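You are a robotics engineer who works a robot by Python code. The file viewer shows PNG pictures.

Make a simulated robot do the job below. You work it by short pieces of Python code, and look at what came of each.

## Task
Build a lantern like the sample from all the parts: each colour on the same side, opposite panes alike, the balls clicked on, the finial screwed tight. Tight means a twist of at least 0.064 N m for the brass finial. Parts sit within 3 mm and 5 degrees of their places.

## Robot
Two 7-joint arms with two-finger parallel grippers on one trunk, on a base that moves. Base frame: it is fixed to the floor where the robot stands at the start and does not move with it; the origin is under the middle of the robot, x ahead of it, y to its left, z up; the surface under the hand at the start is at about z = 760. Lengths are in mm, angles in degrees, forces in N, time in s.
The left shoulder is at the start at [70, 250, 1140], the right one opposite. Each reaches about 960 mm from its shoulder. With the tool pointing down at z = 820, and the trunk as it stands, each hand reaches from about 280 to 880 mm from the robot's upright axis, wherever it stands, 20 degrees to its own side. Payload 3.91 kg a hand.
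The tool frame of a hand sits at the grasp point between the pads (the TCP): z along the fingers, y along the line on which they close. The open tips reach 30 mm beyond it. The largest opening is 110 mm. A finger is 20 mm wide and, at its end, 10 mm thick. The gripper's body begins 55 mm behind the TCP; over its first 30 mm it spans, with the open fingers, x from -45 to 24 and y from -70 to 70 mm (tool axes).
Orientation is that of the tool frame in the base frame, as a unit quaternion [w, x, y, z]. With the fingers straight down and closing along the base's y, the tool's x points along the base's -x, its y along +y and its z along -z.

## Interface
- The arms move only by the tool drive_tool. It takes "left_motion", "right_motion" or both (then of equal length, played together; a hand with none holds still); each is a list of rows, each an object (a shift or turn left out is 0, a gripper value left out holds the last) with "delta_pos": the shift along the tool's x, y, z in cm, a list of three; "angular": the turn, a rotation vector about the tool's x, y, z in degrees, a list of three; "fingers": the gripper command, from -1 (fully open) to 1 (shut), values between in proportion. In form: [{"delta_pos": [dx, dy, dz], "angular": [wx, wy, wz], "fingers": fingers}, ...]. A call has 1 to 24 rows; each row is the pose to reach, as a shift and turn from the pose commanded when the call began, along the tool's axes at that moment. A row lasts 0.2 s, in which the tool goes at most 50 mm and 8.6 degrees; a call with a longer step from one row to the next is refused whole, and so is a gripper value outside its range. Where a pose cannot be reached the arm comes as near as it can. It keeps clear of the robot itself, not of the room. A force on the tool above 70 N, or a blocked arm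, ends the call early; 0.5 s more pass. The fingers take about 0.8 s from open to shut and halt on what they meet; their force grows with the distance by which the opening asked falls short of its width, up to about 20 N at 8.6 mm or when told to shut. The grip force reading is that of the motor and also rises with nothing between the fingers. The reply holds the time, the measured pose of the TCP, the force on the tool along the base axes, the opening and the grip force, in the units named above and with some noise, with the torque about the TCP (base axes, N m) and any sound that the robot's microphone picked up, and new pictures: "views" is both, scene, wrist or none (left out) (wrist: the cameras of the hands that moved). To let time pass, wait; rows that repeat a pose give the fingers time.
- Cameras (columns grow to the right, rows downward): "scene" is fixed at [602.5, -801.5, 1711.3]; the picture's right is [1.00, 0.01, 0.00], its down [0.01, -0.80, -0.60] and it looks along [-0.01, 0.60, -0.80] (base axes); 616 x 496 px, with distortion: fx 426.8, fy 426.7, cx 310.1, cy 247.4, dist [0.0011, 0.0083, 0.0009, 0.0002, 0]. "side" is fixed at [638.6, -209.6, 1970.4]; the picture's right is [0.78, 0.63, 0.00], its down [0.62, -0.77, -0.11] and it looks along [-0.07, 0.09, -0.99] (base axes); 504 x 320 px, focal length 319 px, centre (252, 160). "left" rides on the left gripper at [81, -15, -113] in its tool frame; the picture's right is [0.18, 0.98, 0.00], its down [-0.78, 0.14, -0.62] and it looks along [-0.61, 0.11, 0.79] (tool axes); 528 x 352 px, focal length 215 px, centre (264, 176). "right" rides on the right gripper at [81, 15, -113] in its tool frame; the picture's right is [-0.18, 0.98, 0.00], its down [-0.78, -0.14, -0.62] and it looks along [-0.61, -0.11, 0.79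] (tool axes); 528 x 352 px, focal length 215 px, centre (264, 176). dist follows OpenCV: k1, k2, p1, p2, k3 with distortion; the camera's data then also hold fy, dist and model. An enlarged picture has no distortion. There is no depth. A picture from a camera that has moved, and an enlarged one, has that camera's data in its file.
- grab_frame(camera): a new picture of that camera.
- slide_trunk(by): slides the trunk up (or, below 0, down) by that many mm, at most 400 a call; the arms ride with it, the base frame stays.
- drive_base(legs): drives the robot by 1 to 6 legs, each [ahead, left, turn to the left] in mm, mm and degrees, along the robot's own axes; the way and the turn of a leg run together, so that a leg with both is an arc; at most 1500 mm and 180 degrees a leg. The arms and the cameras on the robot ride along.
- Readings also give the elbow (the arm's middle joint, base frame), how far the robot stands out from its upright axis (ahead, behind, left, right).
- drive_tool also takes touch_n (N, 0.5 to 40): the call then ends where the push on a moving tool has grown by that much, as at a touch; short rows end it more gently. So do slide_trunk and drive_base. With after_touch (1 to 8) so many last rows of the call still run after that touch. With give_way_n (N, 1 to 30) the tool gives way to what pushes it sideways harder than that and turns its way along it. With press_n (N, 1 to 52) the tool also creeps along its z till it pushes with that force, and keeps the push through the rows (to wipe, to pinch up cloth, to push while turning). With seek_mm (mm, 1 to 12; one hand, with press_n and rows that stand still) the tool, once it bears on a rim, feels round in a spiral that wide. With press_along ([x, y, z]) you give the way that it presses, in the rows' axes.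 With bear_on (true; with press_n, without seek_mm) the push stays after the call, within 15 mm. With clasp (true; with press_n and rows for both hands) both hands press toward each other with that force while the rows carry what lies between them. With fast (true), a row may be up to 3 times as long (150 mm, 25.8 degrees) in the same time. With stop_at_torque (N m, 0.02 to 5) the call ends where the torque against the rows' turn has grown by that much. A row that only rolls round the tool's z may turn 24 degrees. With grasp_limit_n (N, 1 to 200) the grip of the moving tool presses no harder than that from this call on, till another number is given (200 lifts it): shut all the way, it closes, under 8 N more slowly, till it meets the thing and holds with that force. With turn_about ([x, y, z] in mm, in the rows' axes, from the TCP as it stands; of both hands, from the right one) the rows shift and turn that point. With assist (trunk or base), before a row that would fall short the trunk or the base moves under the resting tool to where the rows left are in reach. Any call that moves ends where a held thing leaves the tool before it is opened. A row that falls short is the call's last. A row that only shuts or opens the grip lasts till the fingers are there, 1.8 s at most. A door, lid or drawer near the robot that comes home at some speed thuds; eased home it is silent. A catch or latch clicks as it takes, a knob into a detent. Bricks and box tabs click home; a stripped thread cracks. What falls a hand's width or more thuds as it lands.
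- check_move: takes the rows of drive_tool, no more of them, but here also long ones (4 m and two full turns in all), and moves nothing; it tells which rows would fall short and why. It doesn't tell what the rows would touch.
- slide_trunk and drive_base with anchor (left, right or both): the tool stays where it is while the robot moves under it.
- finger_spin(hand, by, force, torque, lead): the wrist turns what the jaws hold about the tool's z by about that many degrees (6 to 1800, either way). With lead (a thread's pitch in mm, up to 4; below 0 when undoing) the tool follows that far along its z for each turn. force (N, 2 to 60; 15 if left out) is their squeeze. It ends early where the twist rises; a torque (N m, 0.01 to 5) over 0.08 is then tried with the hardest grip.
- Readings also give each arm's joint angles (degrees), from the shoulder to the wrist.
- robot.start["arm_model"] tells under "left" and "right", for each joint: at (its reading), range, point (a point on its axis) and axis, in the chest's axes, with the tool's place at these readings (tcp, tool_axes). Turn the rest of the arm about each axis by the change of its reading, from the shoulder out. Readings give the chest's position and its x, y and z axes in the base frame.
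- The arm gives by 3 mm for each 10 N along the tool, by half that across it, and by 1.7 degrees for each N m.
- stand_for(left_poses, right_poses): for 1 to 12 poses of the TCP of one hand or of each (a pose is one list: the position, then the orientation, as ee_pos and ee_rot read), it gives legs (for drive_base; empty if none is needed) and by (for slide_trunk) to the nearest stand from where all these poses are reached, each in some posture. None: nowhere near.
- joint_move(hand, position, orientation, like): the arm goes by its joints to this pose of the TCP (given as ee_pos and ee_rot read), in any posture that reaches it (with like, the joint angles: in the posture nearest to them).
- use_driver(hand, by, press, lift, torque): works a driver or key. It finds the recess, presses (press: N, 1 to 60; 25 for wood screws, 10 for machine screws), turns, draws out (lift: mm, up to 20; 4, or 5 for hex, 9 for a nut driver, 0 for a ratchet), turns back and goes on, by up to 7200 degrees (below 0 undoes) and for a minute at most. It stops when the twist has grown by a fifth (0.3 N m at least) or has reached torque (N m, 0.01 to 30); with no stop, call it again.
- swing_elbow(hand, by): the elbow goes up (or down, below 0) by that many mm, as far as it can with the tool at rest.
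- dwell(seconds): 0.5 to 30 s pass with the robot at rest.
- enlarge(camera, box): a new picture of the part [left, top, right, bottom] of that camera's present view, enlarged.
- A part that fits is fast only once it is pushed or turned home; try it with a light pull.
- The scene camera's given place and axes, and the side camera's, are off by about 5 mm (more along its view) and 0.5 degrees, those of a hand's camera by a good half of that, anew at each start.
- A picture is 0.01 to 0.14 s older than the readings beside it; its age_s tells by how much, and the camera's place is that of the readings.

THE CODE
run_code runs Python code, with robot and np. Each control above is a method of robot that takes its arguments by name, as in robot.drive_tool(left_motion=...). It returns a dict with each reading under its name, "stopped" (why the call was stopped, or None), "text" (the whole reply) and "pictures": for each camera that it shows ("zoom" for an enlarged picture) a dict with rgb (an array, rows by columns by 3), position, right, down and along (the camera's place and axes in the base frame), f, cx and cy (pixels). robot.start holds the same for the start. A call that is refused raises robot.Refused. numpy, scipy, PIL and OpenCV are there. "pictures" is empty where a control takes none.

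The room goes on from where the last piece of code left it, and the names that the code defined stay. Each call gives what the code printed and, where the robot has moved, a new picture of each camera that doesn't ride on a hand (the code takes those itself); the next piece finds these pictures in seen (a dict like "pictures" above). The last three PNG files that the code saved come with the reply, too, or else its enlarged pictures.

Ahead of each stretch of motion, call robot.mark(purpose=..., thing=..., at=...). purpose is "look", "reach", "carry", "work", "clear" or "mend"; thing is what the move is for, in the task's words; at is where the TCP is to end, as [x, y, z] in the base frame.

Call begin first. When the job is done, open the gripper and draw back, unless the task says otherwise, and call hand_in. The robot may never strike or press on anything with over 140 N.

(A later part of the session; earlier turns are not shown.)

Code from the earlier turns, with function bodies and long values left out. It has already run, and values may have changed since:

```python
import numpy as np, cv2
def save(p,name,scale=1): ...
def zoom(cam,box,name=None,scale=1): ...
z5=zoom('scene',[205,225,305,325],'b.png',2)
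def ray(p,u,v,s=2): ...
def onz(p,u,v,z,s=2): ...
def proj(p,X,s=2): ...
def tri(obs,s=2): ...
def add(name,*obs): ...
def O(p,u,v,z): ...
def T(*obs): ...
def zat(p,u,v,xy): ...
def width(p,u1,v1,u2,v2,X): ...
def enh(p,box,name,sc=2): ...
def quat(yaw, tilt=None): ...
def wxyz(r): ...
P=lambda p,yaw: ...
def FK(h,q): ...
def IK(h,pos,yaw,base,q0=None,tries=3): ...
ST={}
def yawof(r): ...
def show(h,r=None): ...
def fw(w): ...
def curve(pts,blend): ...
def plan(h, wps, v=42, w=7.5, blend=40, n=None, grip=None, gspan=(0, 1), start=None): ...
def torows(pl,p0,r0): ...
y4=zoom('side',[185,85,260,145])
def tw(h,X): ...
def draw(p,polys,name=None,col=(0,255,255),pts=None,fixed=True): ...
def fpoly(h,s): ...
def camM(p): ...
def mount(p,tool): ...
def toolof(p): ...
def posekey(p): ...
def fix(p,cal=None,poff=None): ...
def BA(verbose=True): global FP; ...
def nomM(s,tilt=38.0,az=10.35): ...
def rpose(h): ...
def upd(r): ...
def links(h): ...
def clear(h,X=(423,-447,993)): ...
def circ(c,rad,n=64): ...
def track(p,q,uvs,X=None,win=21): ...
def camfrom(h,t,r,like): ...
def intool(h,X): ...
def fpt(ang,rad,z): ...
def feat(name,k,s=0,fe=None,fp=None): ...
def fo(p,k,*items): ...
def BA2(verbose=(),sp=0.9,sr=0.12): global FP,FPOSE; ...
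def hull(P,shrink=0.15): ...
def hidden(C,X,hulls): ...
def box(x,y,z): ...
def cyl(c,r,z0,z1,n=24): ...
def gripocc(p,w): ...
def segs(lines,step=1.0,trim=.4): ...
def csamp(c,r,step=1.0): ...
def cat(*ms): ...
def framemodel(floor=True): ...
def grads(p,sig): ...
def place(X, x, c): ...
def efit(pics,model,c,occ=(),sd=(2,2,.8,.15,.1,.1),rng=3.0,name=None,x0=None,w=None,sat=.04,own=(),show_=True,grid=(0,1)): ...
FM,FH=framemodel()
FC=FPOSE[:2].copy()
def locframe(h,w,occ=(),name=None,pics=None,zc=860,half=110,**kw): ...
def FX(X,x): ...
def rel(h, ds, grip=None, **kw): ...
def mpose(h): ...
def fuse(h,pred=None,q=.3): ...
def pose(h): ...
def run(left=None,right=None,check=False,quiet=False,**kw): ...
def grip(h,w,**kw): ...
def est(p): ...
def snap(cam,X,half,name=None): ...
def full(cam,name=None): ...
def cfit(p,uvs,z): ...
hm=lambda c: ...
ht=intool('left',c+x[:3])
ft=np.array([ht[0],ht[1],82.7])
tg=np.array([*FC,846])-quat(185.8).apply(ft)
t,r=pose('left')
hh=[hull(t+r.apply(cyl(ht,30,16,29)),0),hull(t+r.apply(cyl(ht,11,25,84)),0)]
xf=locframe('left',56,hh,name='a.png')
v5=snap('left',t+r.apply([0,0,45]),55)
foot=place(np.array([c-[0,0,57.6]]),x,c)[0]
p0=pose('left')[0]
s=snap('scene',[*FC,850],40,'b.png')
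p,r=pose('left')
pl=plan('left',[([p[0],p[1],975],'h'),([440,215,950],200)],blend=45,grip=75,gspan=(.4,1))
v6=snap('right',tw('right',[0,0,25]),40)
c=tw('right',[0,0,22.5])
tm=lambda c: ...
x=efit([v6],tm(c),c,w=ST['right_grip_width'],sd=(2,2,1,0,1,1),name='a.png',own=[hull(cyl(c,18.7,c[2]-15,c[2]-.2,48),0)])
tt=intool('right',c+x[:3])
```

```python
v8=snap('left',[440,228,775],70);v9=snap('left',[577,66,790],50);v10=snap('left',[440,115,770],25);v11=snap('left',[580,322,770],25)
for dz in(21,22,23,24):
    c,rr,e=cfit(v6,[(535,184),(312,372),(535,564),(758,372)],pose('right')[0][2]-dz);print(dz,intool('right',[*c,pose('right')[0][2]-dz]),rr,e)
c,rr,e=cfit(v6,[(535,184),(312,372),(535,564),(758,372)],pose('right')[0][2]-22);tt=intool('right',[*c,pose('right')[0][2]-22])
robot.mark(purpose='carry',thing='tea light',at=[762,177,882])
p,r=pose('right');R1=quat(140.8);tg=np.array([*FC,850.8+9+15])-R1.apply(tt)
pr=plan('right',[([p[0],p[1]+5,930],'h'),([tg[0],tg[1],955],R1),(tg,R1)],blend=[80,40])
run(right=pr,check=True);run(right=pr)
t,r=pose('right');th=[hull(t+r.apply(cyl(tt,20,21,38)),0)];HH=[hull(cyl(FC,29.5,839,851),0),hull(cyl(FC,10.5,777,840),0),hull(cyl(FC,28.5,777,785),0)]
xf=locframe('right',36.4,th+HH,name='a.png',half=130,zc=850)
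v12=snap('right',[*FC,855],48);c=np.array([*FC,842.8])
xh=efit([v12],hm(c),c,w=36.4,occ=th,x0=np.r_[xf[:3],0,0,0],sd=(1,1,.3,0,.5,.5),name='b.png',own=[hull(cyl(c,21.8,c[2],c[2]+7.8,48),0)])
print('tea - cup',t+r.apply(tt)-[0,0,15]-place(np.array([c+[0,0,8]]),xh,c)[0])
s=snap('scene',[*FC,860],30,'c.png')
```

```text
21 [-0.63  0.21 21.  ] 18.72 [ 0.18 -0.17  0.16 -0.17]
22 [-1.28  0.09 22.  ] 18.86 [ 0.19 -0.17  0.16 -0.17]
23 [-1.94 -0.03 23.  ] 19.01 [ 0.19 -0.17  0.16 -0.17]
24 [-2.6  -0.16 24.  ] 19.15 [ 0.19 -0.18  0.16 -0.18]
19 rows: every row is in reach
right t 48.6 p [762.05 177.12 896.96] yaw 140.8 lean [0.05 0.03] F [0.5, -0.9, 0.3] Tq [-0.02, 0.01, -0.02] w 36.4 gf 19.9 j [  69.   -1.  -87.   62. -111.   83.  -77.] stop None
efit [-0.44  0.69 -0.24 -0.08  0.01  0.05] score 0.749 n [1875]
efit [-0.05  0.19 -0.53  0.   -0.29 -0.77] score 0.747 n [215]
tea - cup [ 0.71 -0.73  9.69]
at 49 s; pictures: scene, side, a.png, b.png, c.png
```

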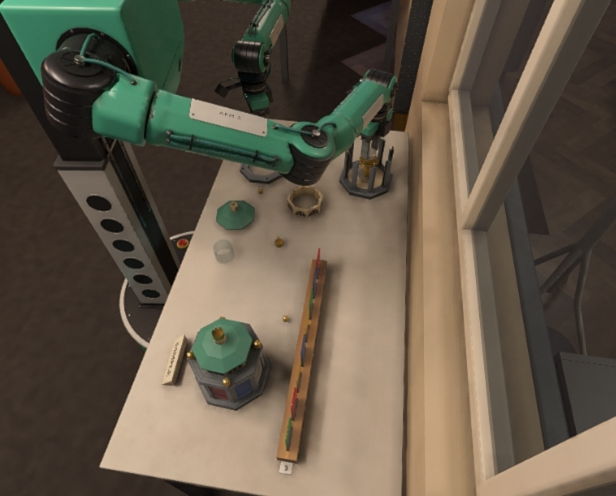

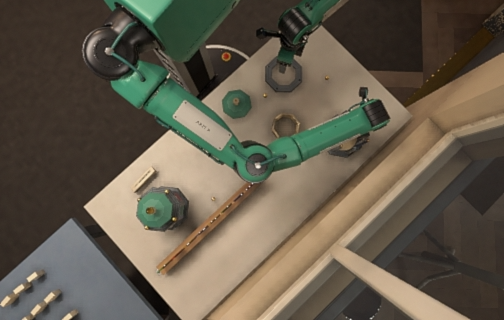

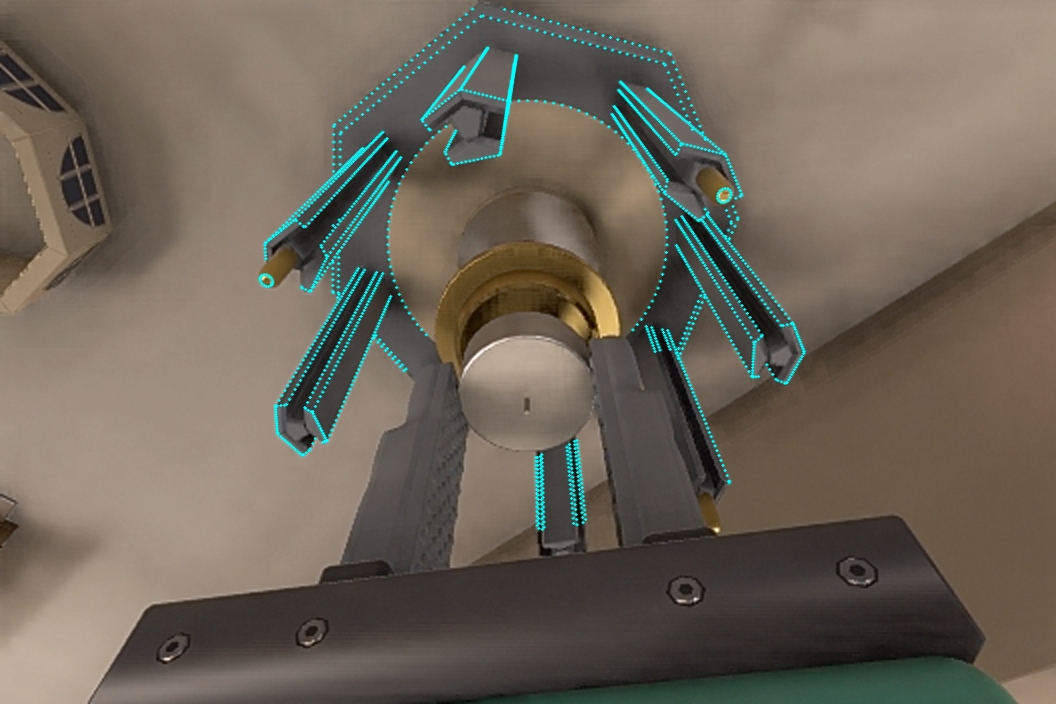

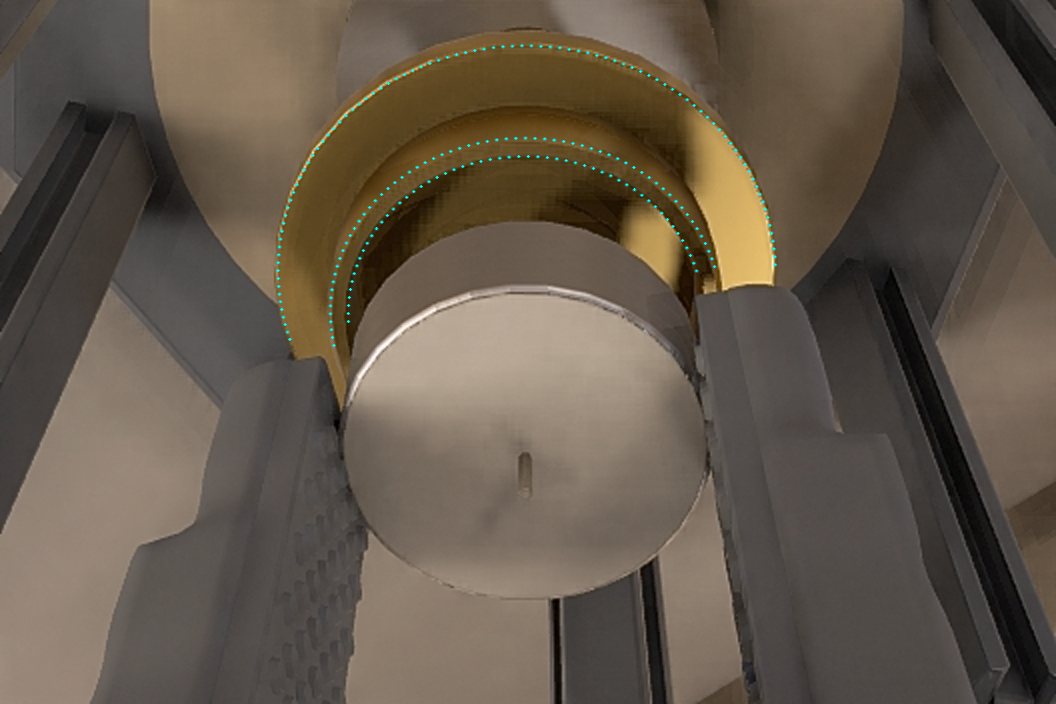

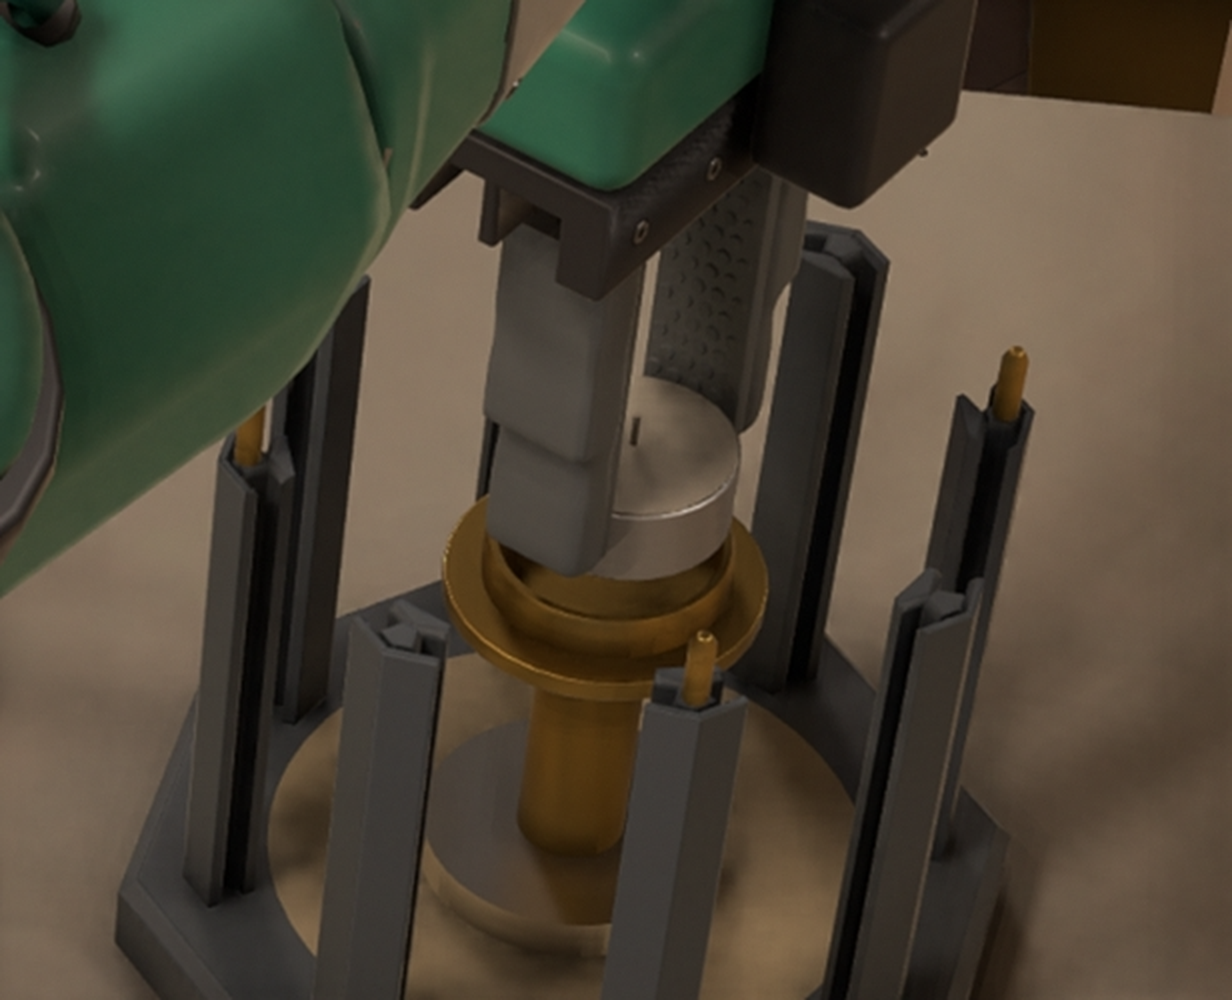

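```python
xs=efit([s],FM,[*FC,876],own=FH,occ=HH,sd=(2,2,0,0,0,0),rng=1.5)
print(O(s,634,445,874.6)-xs[:3],O(s,606,571,842.8)-xs[:3],FC)
d=np.array([-.75,.65]);p0=pose('right')[0]
r_=run(right=rel('right',[[*d,-3],[*d,-20]],v=4,blend=1.5),touch_n=3);print(pose('right')[0]-p0)
s=snap('scene',[*FC,860],30,'c.png');v12=snap('right',[*FC,855],48,'a.png')
```

```text
efit [-0.04 -0.05  0.    0.    0.    0.  ] score 0.686 n [2025]
[763.92 176.11 874.6 ] [762.67 179.42 842.8 ] [762.58 176.89]
right t 50.6 p [762.1  178.41 881.99] yaw 140.9 lean [ 0.16 -0.01] F [0.2, -0.4, -0.4] Tq [0.04, 0.03, 0.0] w 36.4 gf 19.4 j [  68.   -1.  -88.   61. -111.   81.  -78.] stop stopped in row 8 (right hand): the force on the tool changed by as much as was asked; the commanded pose now lies on the row's line, as far along as the tool got
["stopped in row 8 (right hand): the force on the tool changed by as much as was asked; the commanded pose now lies on the row's line, as far along as the tool got"]
[  0.04   1.29 -14.97]
at 51 s; pictures: scene, side, c.png, a.png
```

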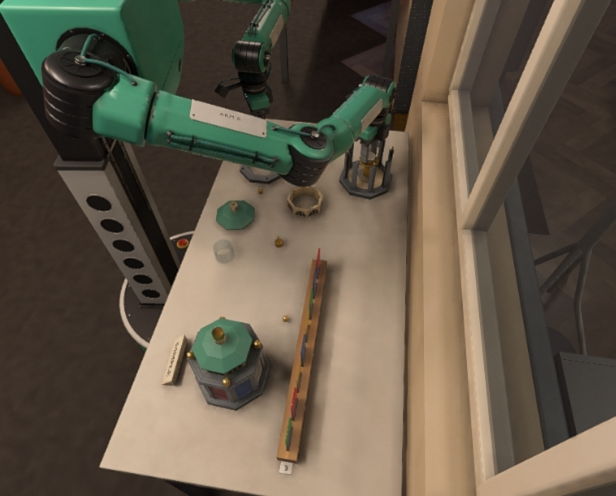

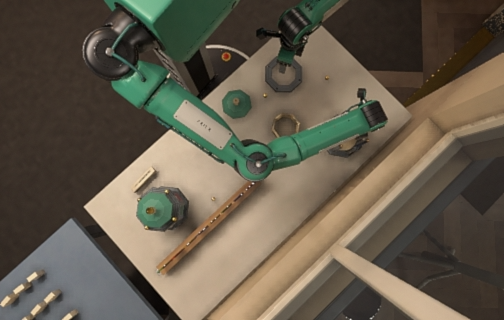

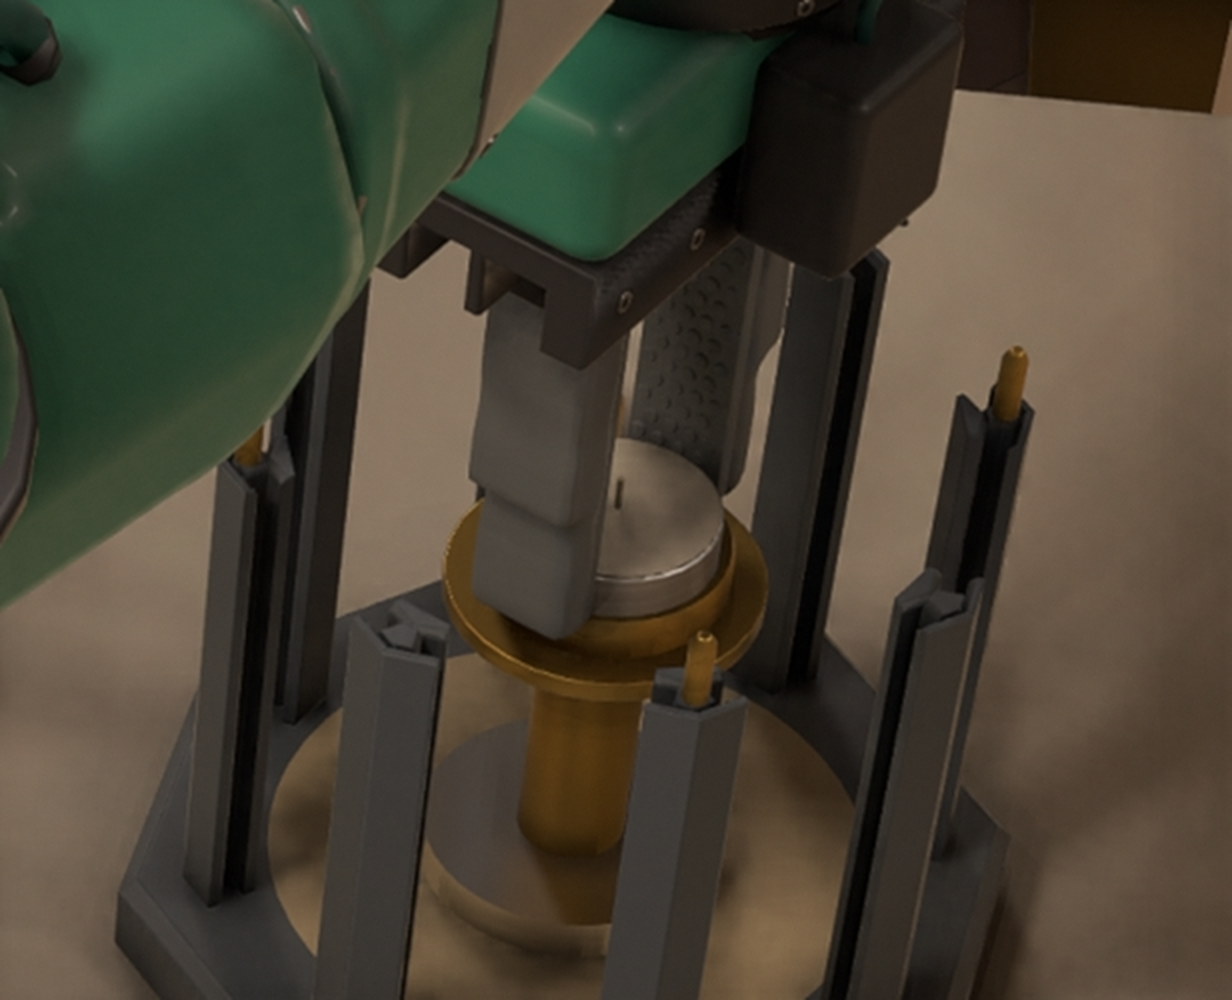

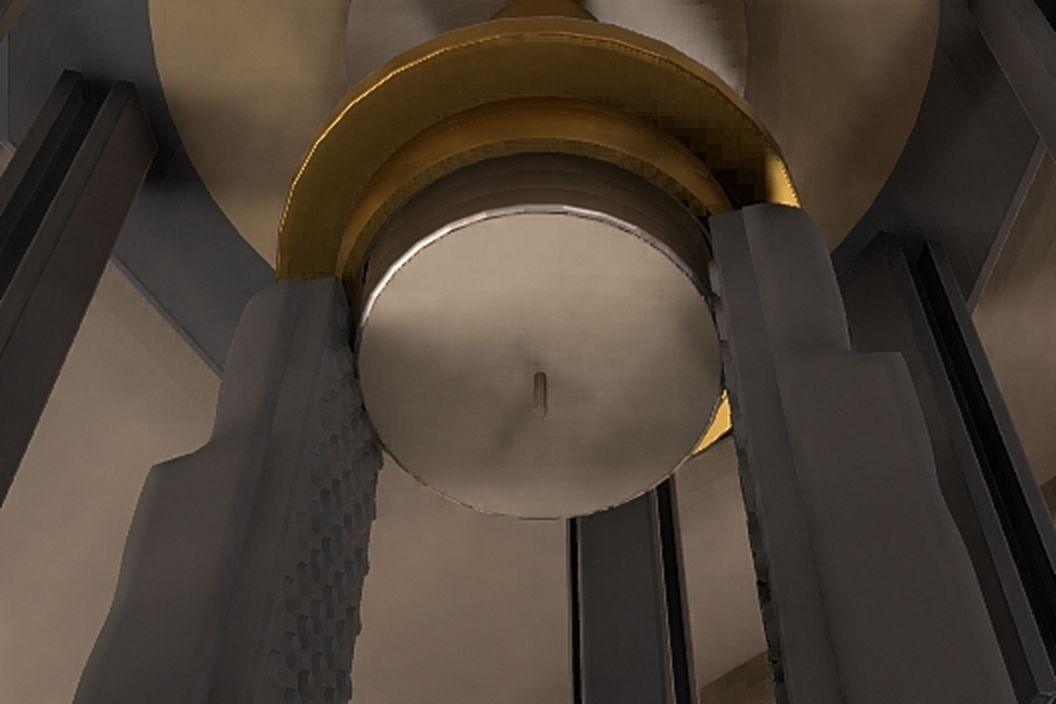

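```python
robot.mark(purpose='clear',thing='tea light',at=[615,-191,925])
grip('right',46)
p,r=pose('right')
pr=plan('right',[([p[0],p[1],965],'h'),([625,-150,965],None),([613,-191,925],82.2)],blend=[40,40],grip=26,gspan=(.3,.8))
run(right=pr)
print('glass top',T((z5,297,218),(y4,362,465)),'foot',T((z5,313,312),(y4,378,491)))
k1=full('right','a.png');k2=snap('right',[613,-191,850],50,'b.png');s=snap('scene',[*FC,850],30,'c.png')
```

```text
right t 51.2 p [762.12 178.41 881.86] yaw 140.9 lean [ 0.12 -0.01] F [-0.5, -0.4, 0.1] Tq [0.03, 0.0, 0.0] w 46.4 gf 0.0 j [  68.   -1.  -88.   61. -111.   82.  -78.] stop None
right t 55.1 p [ 611.64 -190.81  924.98] yaw 82.1 lean [ 0.07 -0.06] F [0.0, 0.3, -0.3] Tq [-0.02, -0.01, -0.01] w 26.6 gf 0.0 j [  58.   58.  -79.  117. -113.   83.  -23.] stop None
glass top (array([ 361.8 , -121.14,  802.  ]), array([0.78, 0.78])) foot (array([ 360.81, -121.72,  759.94]), array([0.71, 0.71]))
at 55 s; pictures: scene, side, a.png, b.png, c.png
```

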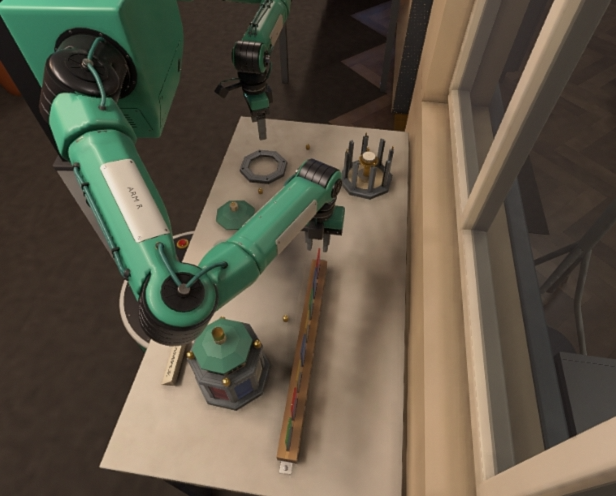

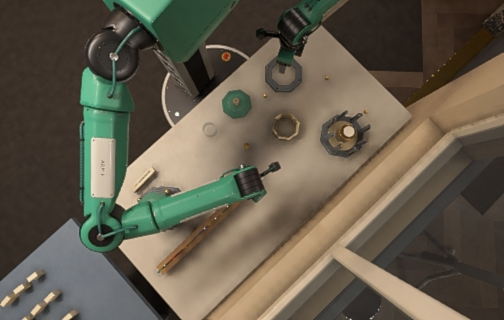

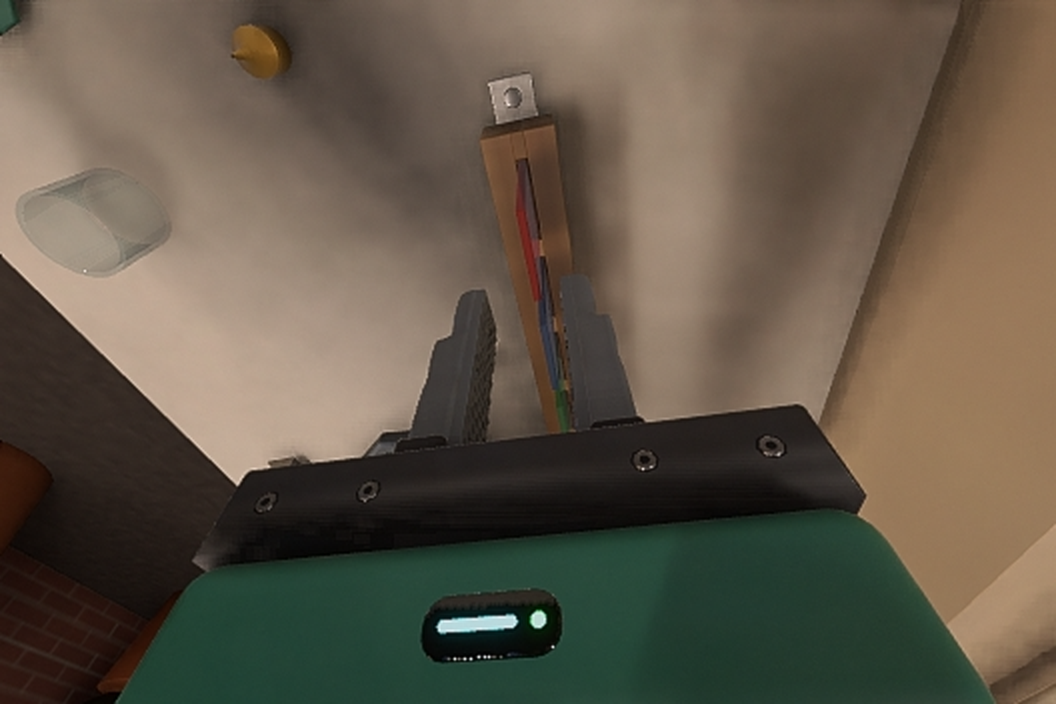

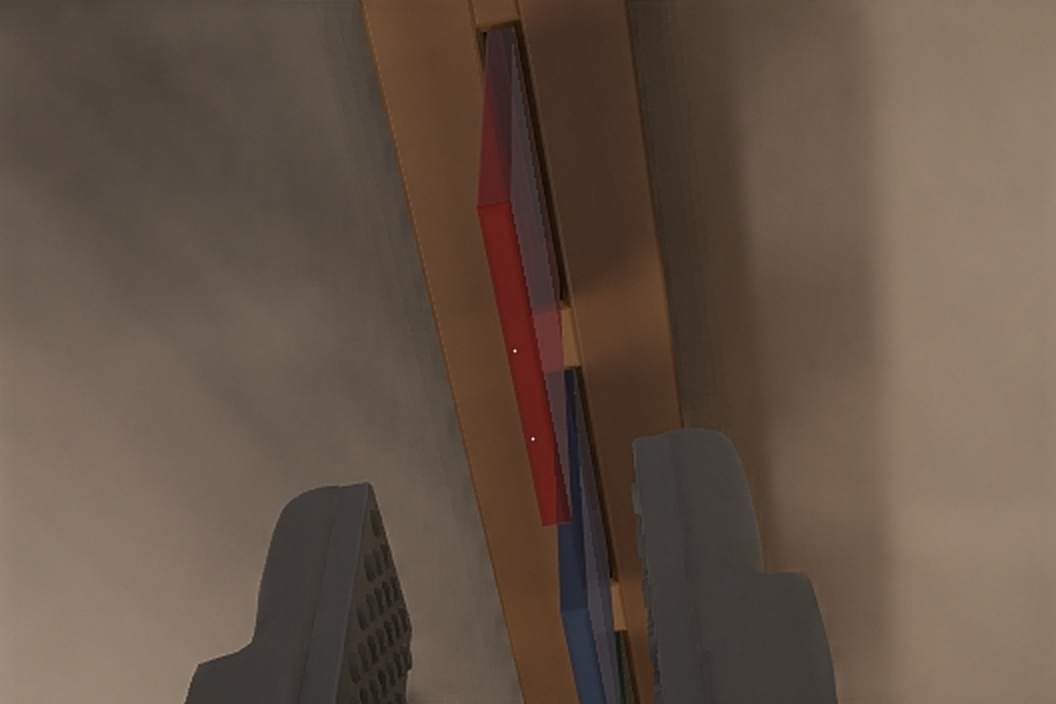

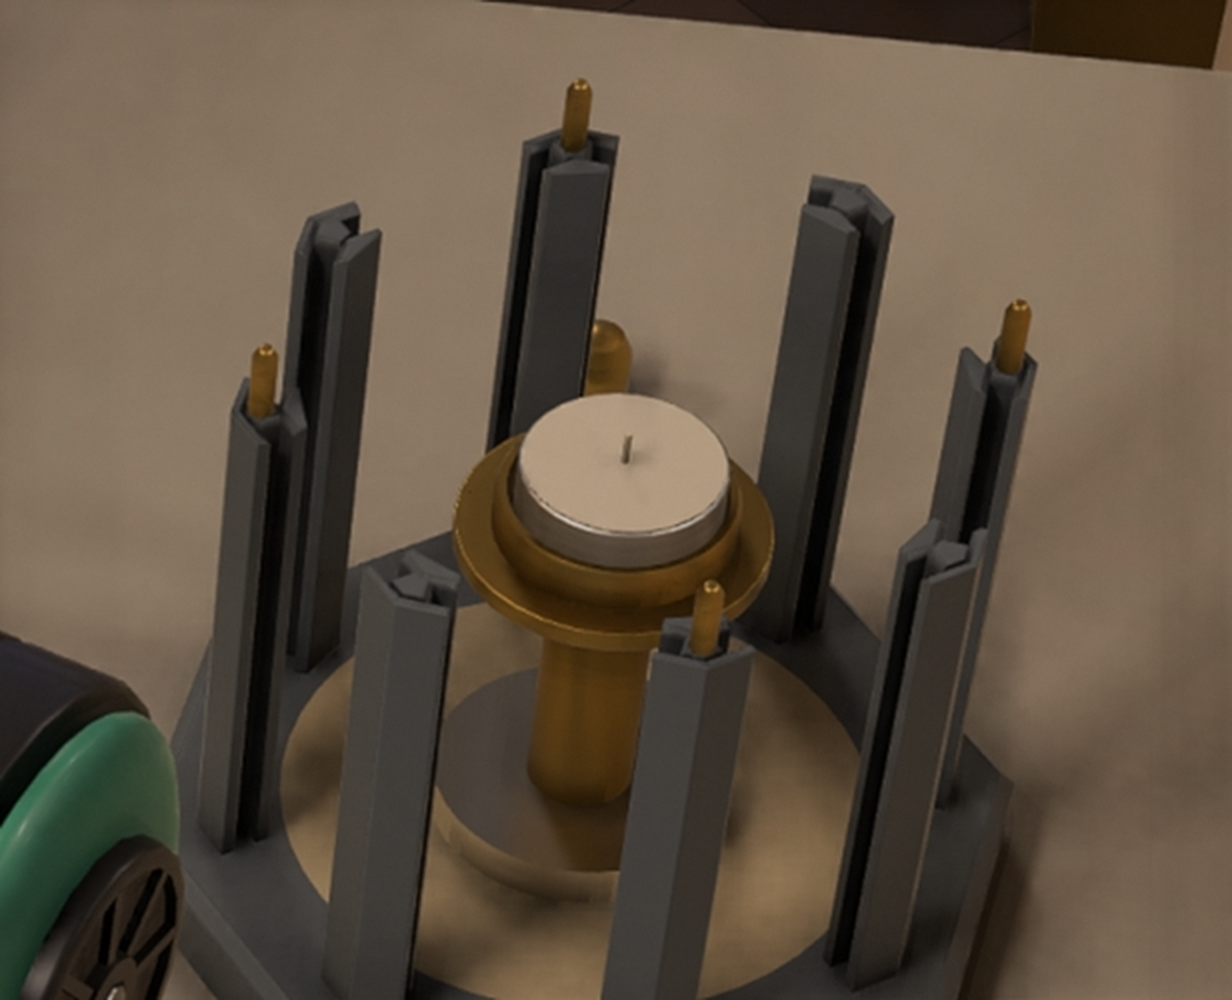

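```python
robot.mark(purpose='reach',thing='glass chimney',at=[361.5,-121.3,816])
pl=plan('left',[([375,-90,925],None),([361.5,-121.3,870],150)],blend=40,grip=72)
run(left=pl,check=True);run(left=pl);print(ST['left_elbow'])
g1=snap('left',[361.5,-121.3,785],50,'a.png');g2=full('left','b.png')
```

```text
11 rows: every row is in reach
left t 57.8 p [ 360.78 -121.69  869.22] yaw 149.9 lean [-0.03 -0.  ] F [0.3, -0.9, 0.7] Tq [-0.03, -0.01, -0.01] w 71.6 gf 0.1 j [  59.  -15. -107.  100.   59.  -88.   90.] stop None
[528.9, 209.9, 1085.7]
at 58 s; pictures: scene, side, a.png, b.png
```

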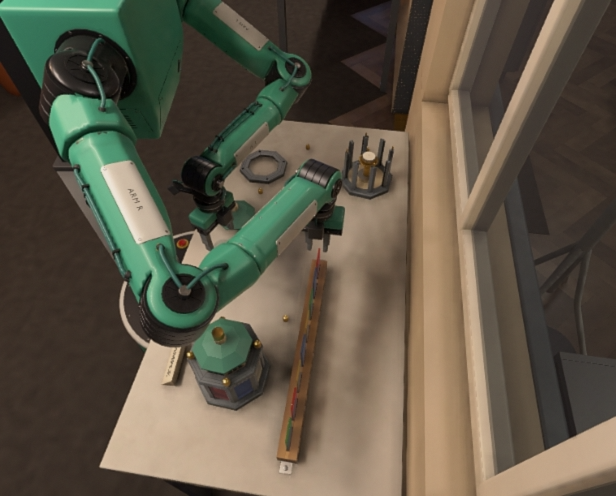

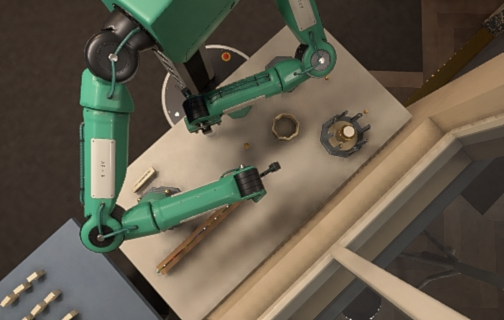

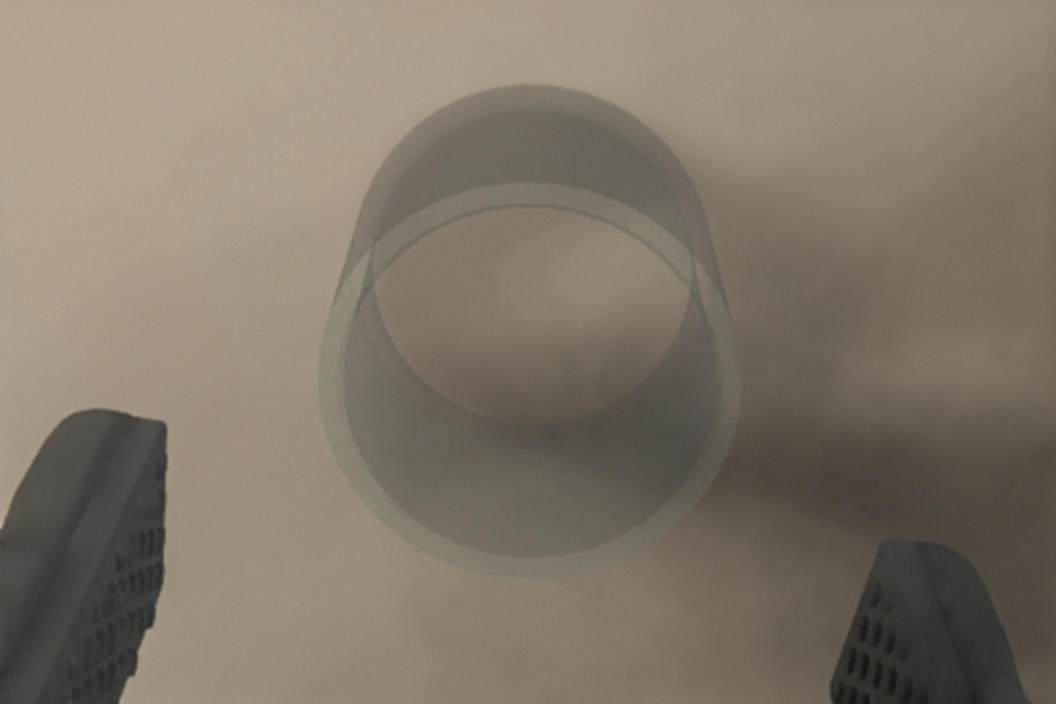

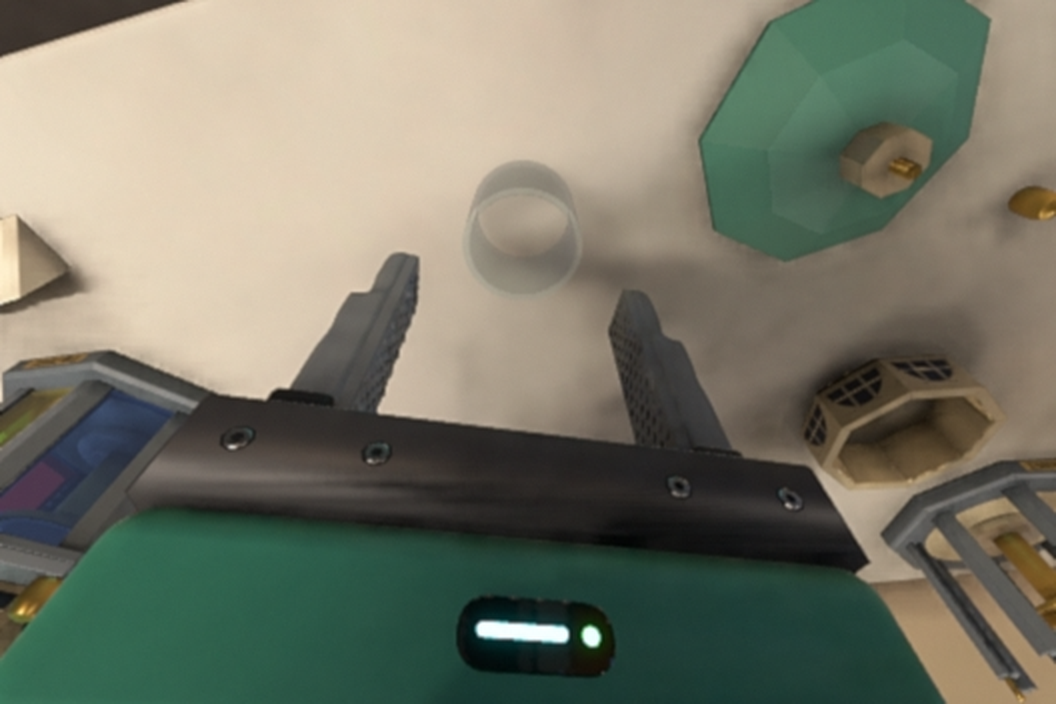

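```python
g3=zoom('left',[0,165,150,315],'a.png',2)
g4=snap('left',[374,21,790],68,'b.png')
for z in(800,801,802): print(z,cfit(g1,[(530,182),(319,378),(741,392),(530,579)],z),cfit(g1,[(530,204),(343,378),(721,392),(530,557)],z))
print('foot',cfit(g1,[(530,85),(420,130),(645,135),(380,183),(690,190)],761),cfit(g1,[(530,110),(372,262),(693,270),(530,424)],761))
```

```text
800 (array([ 360.95, -120.95]), np.float64(26.33), array([ 0.03, -0.03, -0.03,  0.03])) (array([ 360.58, -120.55]), np.float64(23.48), array([-0.08,  0.07,  0.07, -0.07]))
801 (array([ 360.52, -120.78]), np.float64(26.19), array([ 0.03, -0.03, -0.03,  0.03])) (array([ 360.15, -120.38]), np.float64(23.34), array([-0.08,  0.07,  0.07, -0.07]))
802 (array([ 360.09, -120.61]), np.float64(26.04), array([ 0.03, -0.03, -0.03,  0.03])) (array([ 359.73, -120.22]), np.float64(23.21), array([-0.08,  0.07,  0.07, -0.07]))
foot (array([ 358.61, -120.11]), np.float64(24.28), array([ 0.28, -0.06, -0.46, -0.02,  0.25])) (array([ 360.18, -120.73]), np.float64(23.14), array([-0.1 ,  0.09,  0.09, -0.09]))
at 58 s; pictures: a.png, b.png
```

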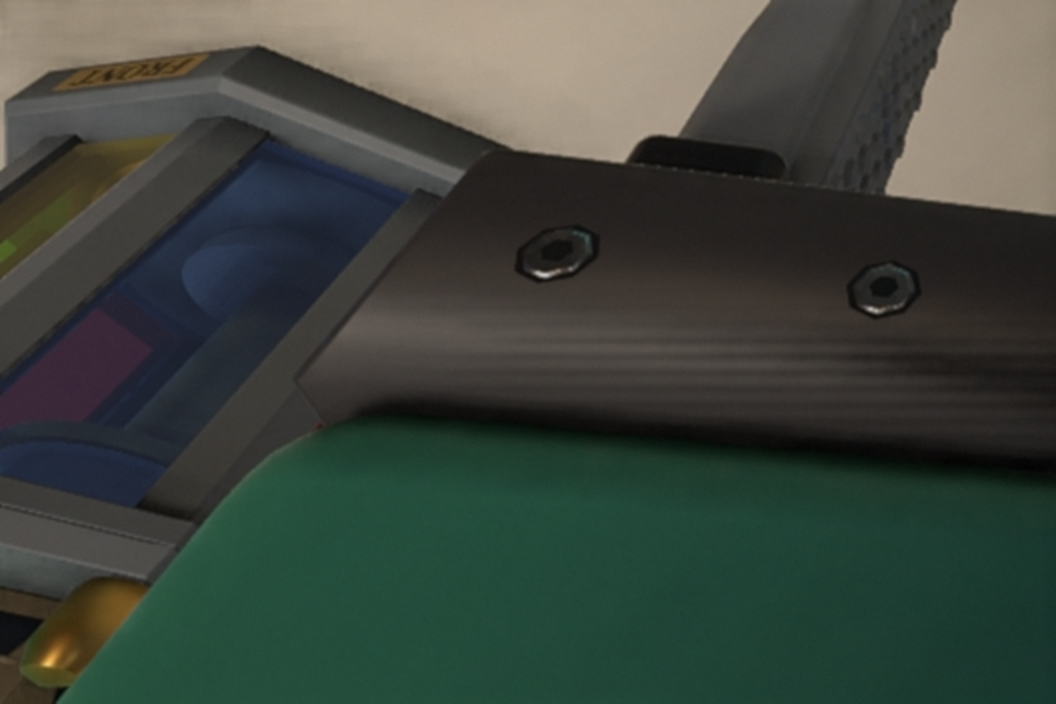

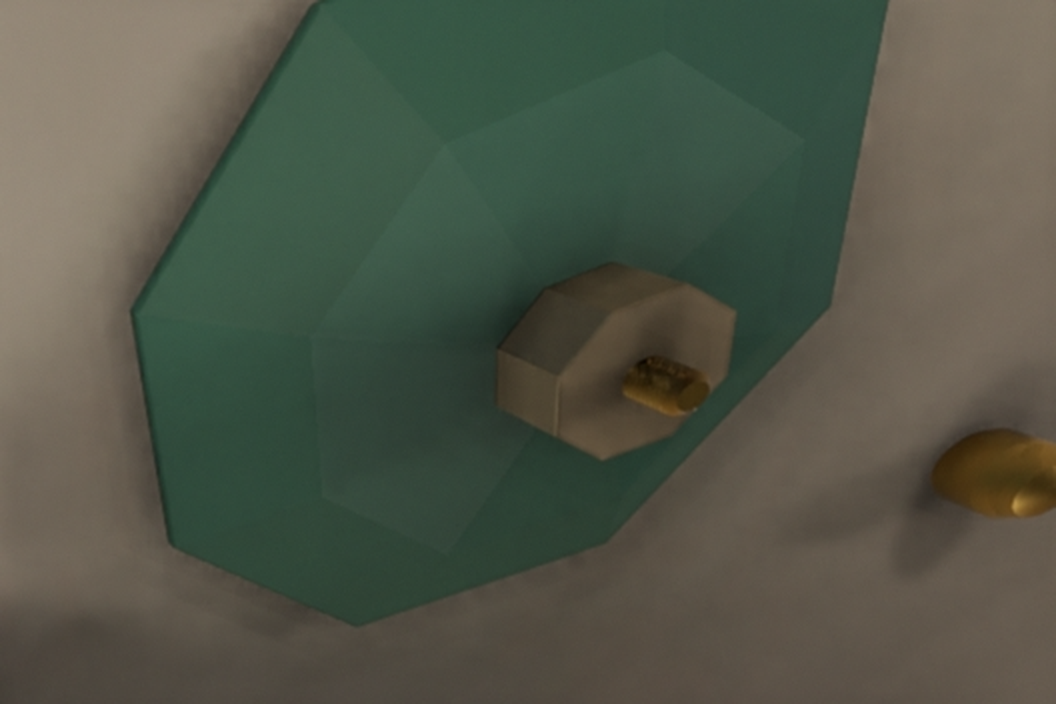

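```python
run(left=plan('left',[([360.3,-120.7,815],150)],v=25,grip=62))
grip('left',0,grasp_limit_n=10)
gm=lambda c:cat(csamp(c,26.05),csamp(c,23.15),csamp(c-[0,0,40],26.0))
g5=snap('left',tw('left',[0,0,30]),55);c=np.array([360.3,-120.7,801]);x=efit([g5],gm(c),c,w=ST['left_grip_width'],sd=(2,2,.7,0,.5,.5),name='a.png',sat=.02);gt=intool('left',c+x[:3]);print(gt)
robot.mark(purpose='carry',thing='glass chimney',at=[762,177,897])
p,r=pose('left');R1=quat(163.3);tg=np.array([*FC,862+40])-R1.apply(gt)
pl=plan('left',[([p[0],p[1],900],'h'),([470,110,970],None),([tg[0],tg[1],975],R1),(tg,R1)],blend=[60,120,35],v=40)
run(left=pl,check=True);run(left=pl)
t,r=pose('left');gh=[hull(t+r.apply(cyl(gt,27,gt[2]-1,gt[2]+41)),0)];HH=[hull(cyl(FC,29.5,839,861),0),hull(cyl(FC,10.5,777,840),0),hull(cyl(FC,28.5,777,785),0)]
xf=locframe('left',ST['left_grip_width'],gh+HH,half=120,zc=850)
g6=snap('left',t+r.apply([0,0,40]),55);c=t+r.apply(gt);x=efit([g6],gm(c),c,w=ST['left_grip_width'],sd=(1,1,.3,0,.5,.5),name='b.png',sat=.02,rng=1)
gb=place(np.array([c-[0,0,40]]),x,c)[0];print('glass foot - cup',gb-FX([*FC,850.8],xf))
s=snap('scene',[*FC,870],30);draw(s,[circ(gb-xf[:3],26),circ(gb-xf[:3]+[0,0,40],26),circ([*FC,842.8],29)],'c.png');
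```

```text
left t 59.1 p [ 360.36 -120.82  815.03] yaw 150.0 lean [0.02 0.09] F [0.4, -0.4, -0.6] Tq [0.01, 0.0, -0.01] w 62.2 gf 0.1 j [  56.  -15. -112.   95.   56.  -83.   88.] stop None
left t 60.1 p [ 360.78 -120.93  815.13] yaw 149.9 lean [0.01 0.05] F [0.3, -0.3, -0.1] Tq [-0.01, 0.01, -0.03] w 51.3 gf 8.4 j [  56.  -15. -112.   95.   56.  -83.   88.] stop None
efit [ 0.01 -0.01 -0.14  0.    0.41  0.75] score 0.598 n [448]
[ 0.51 -0.06 14.26]
19 rows: every row is in reach
left t 64.3 p [763.06 176.83 917.12] yaw 163.4 lean [ 0.05 -0.03] F [0.7, 0.0, -0.1] Tq [0.03, 0.03, 0.0] w 51.3 gf 8.8 j [ 74.  25. -93.  84.  76. -79.  44.] stop None
efit [-0.32 -1.18 -1.66 -0.07 -0.02  0.02] score 0.733 n [1898]
efit [-0.12 -0.03  0.26  0.    0.17  0.84] score 0.682 n [447]
glass foot - cup [-0.39  1.31 13.98]
at 64 s; pictures: scene, side, a.png, b.png, c.png
```

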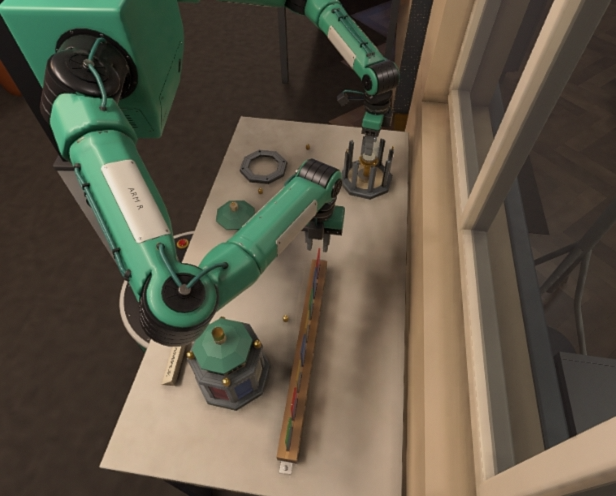

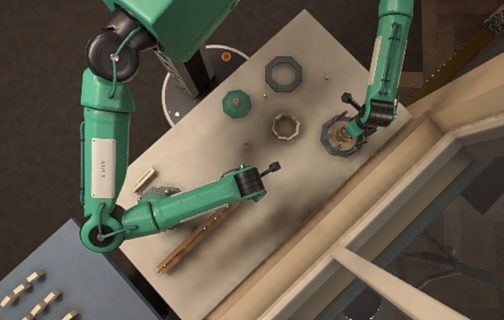

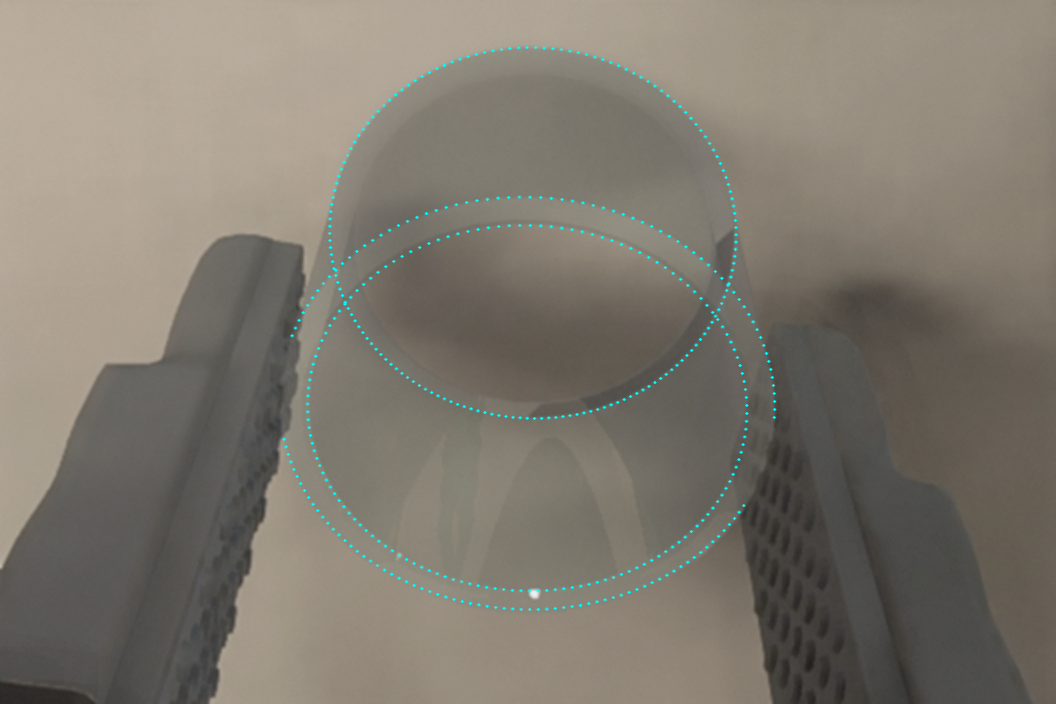

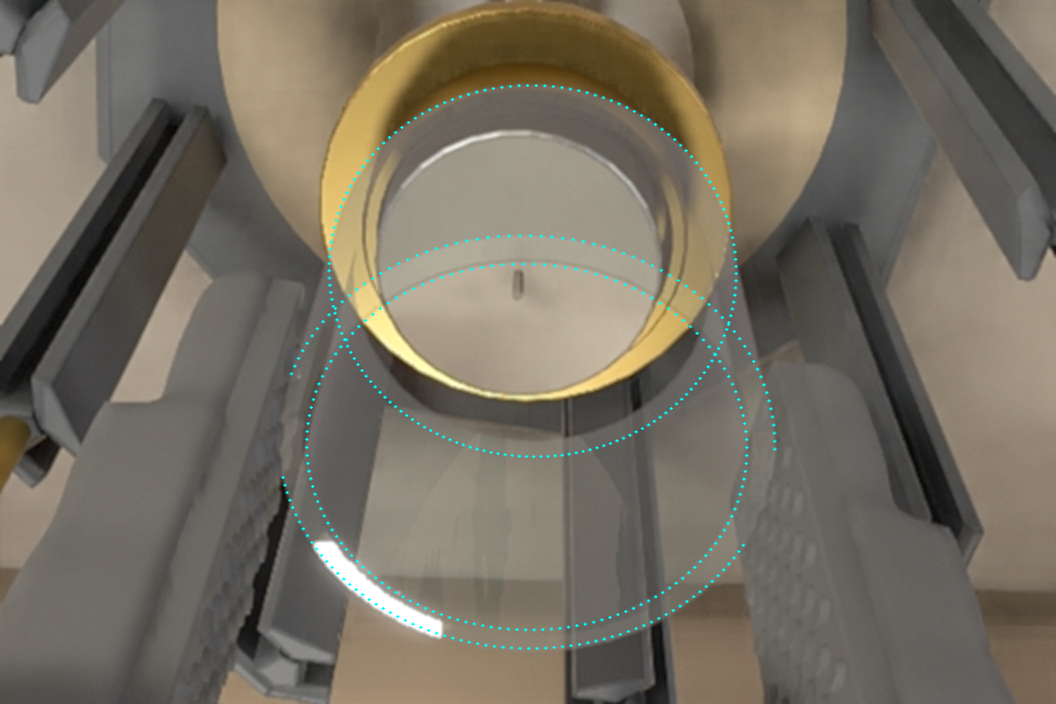

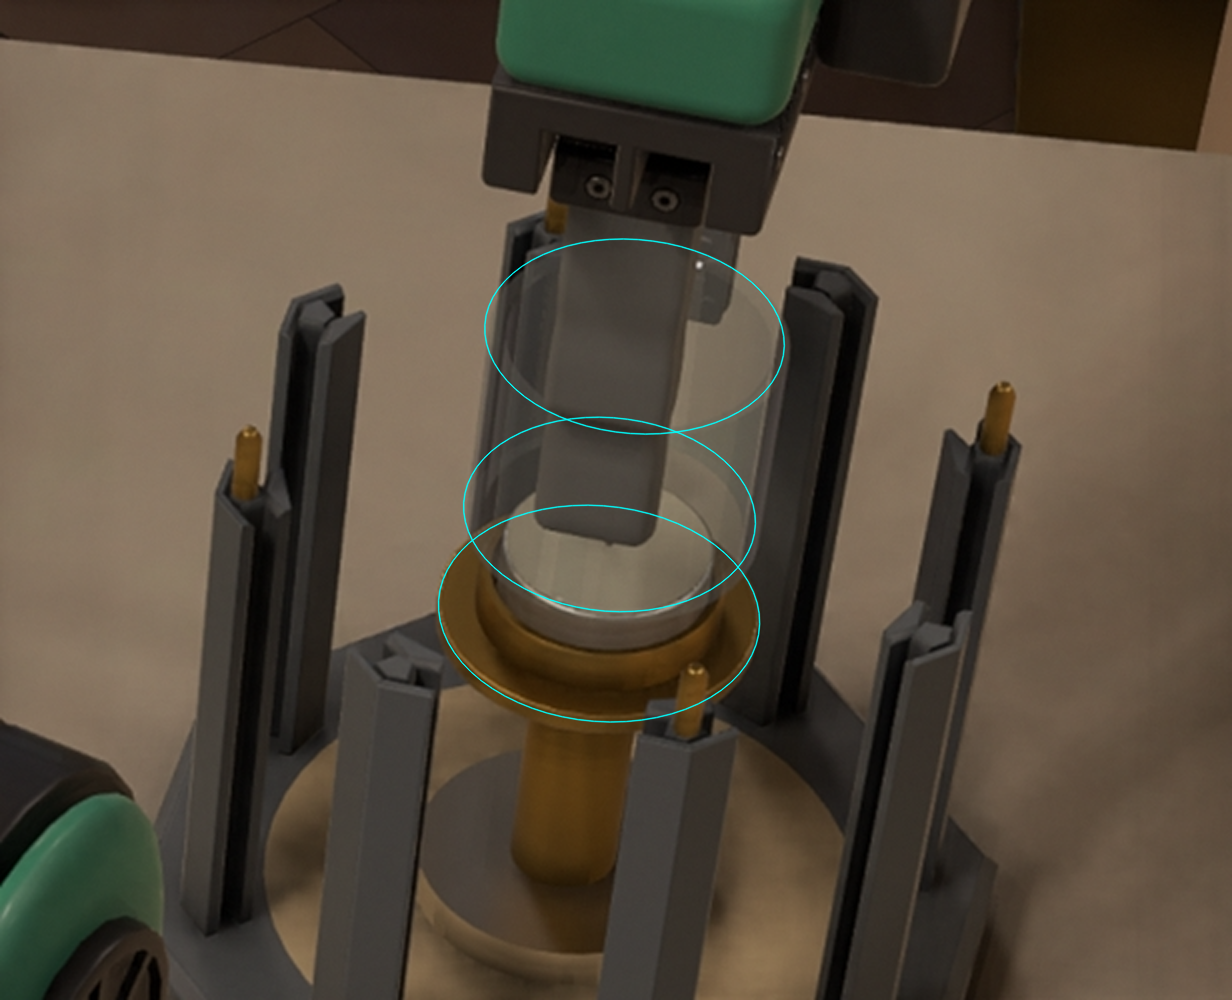

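```python
d=np.array([-.15,-1.15]);p0=pose('left')[0]
r_=run(left=rel('left',[[*d,-4],[*d,-25]],v=4,blend=2),touch_n=3);print(pose('left')[0]-p0)
s=snap('scene',[*FC,860],30,'c.png');g7=snap('left',[*FC,860],55,'a.png')
```

```text
left t 66.3 p [763.   177.08 899.9 ] yaw 163.5 lean [0.09 0.03] F [-0.7, 0.3, -1.0] Tq [-0.03, 0.0, 0.0] w 51.3 gf 8.8 j [ 73.  24. -93.  82.  75. -78.  43.] stop stopped in row 8 (left hand): the force on the tool changed by as much as was asked; the commanded pose now lies on the row's line, as far along as the tool got
["stopped in row 8 (left hand): the force on the tool changed by as much as was asked; the commanded pose now lies on the row's line, as far along as the tool got"]
[ -0.06   0.25 -17.23]
at 66 s; pictures: scene, side, c.png, a.png
```

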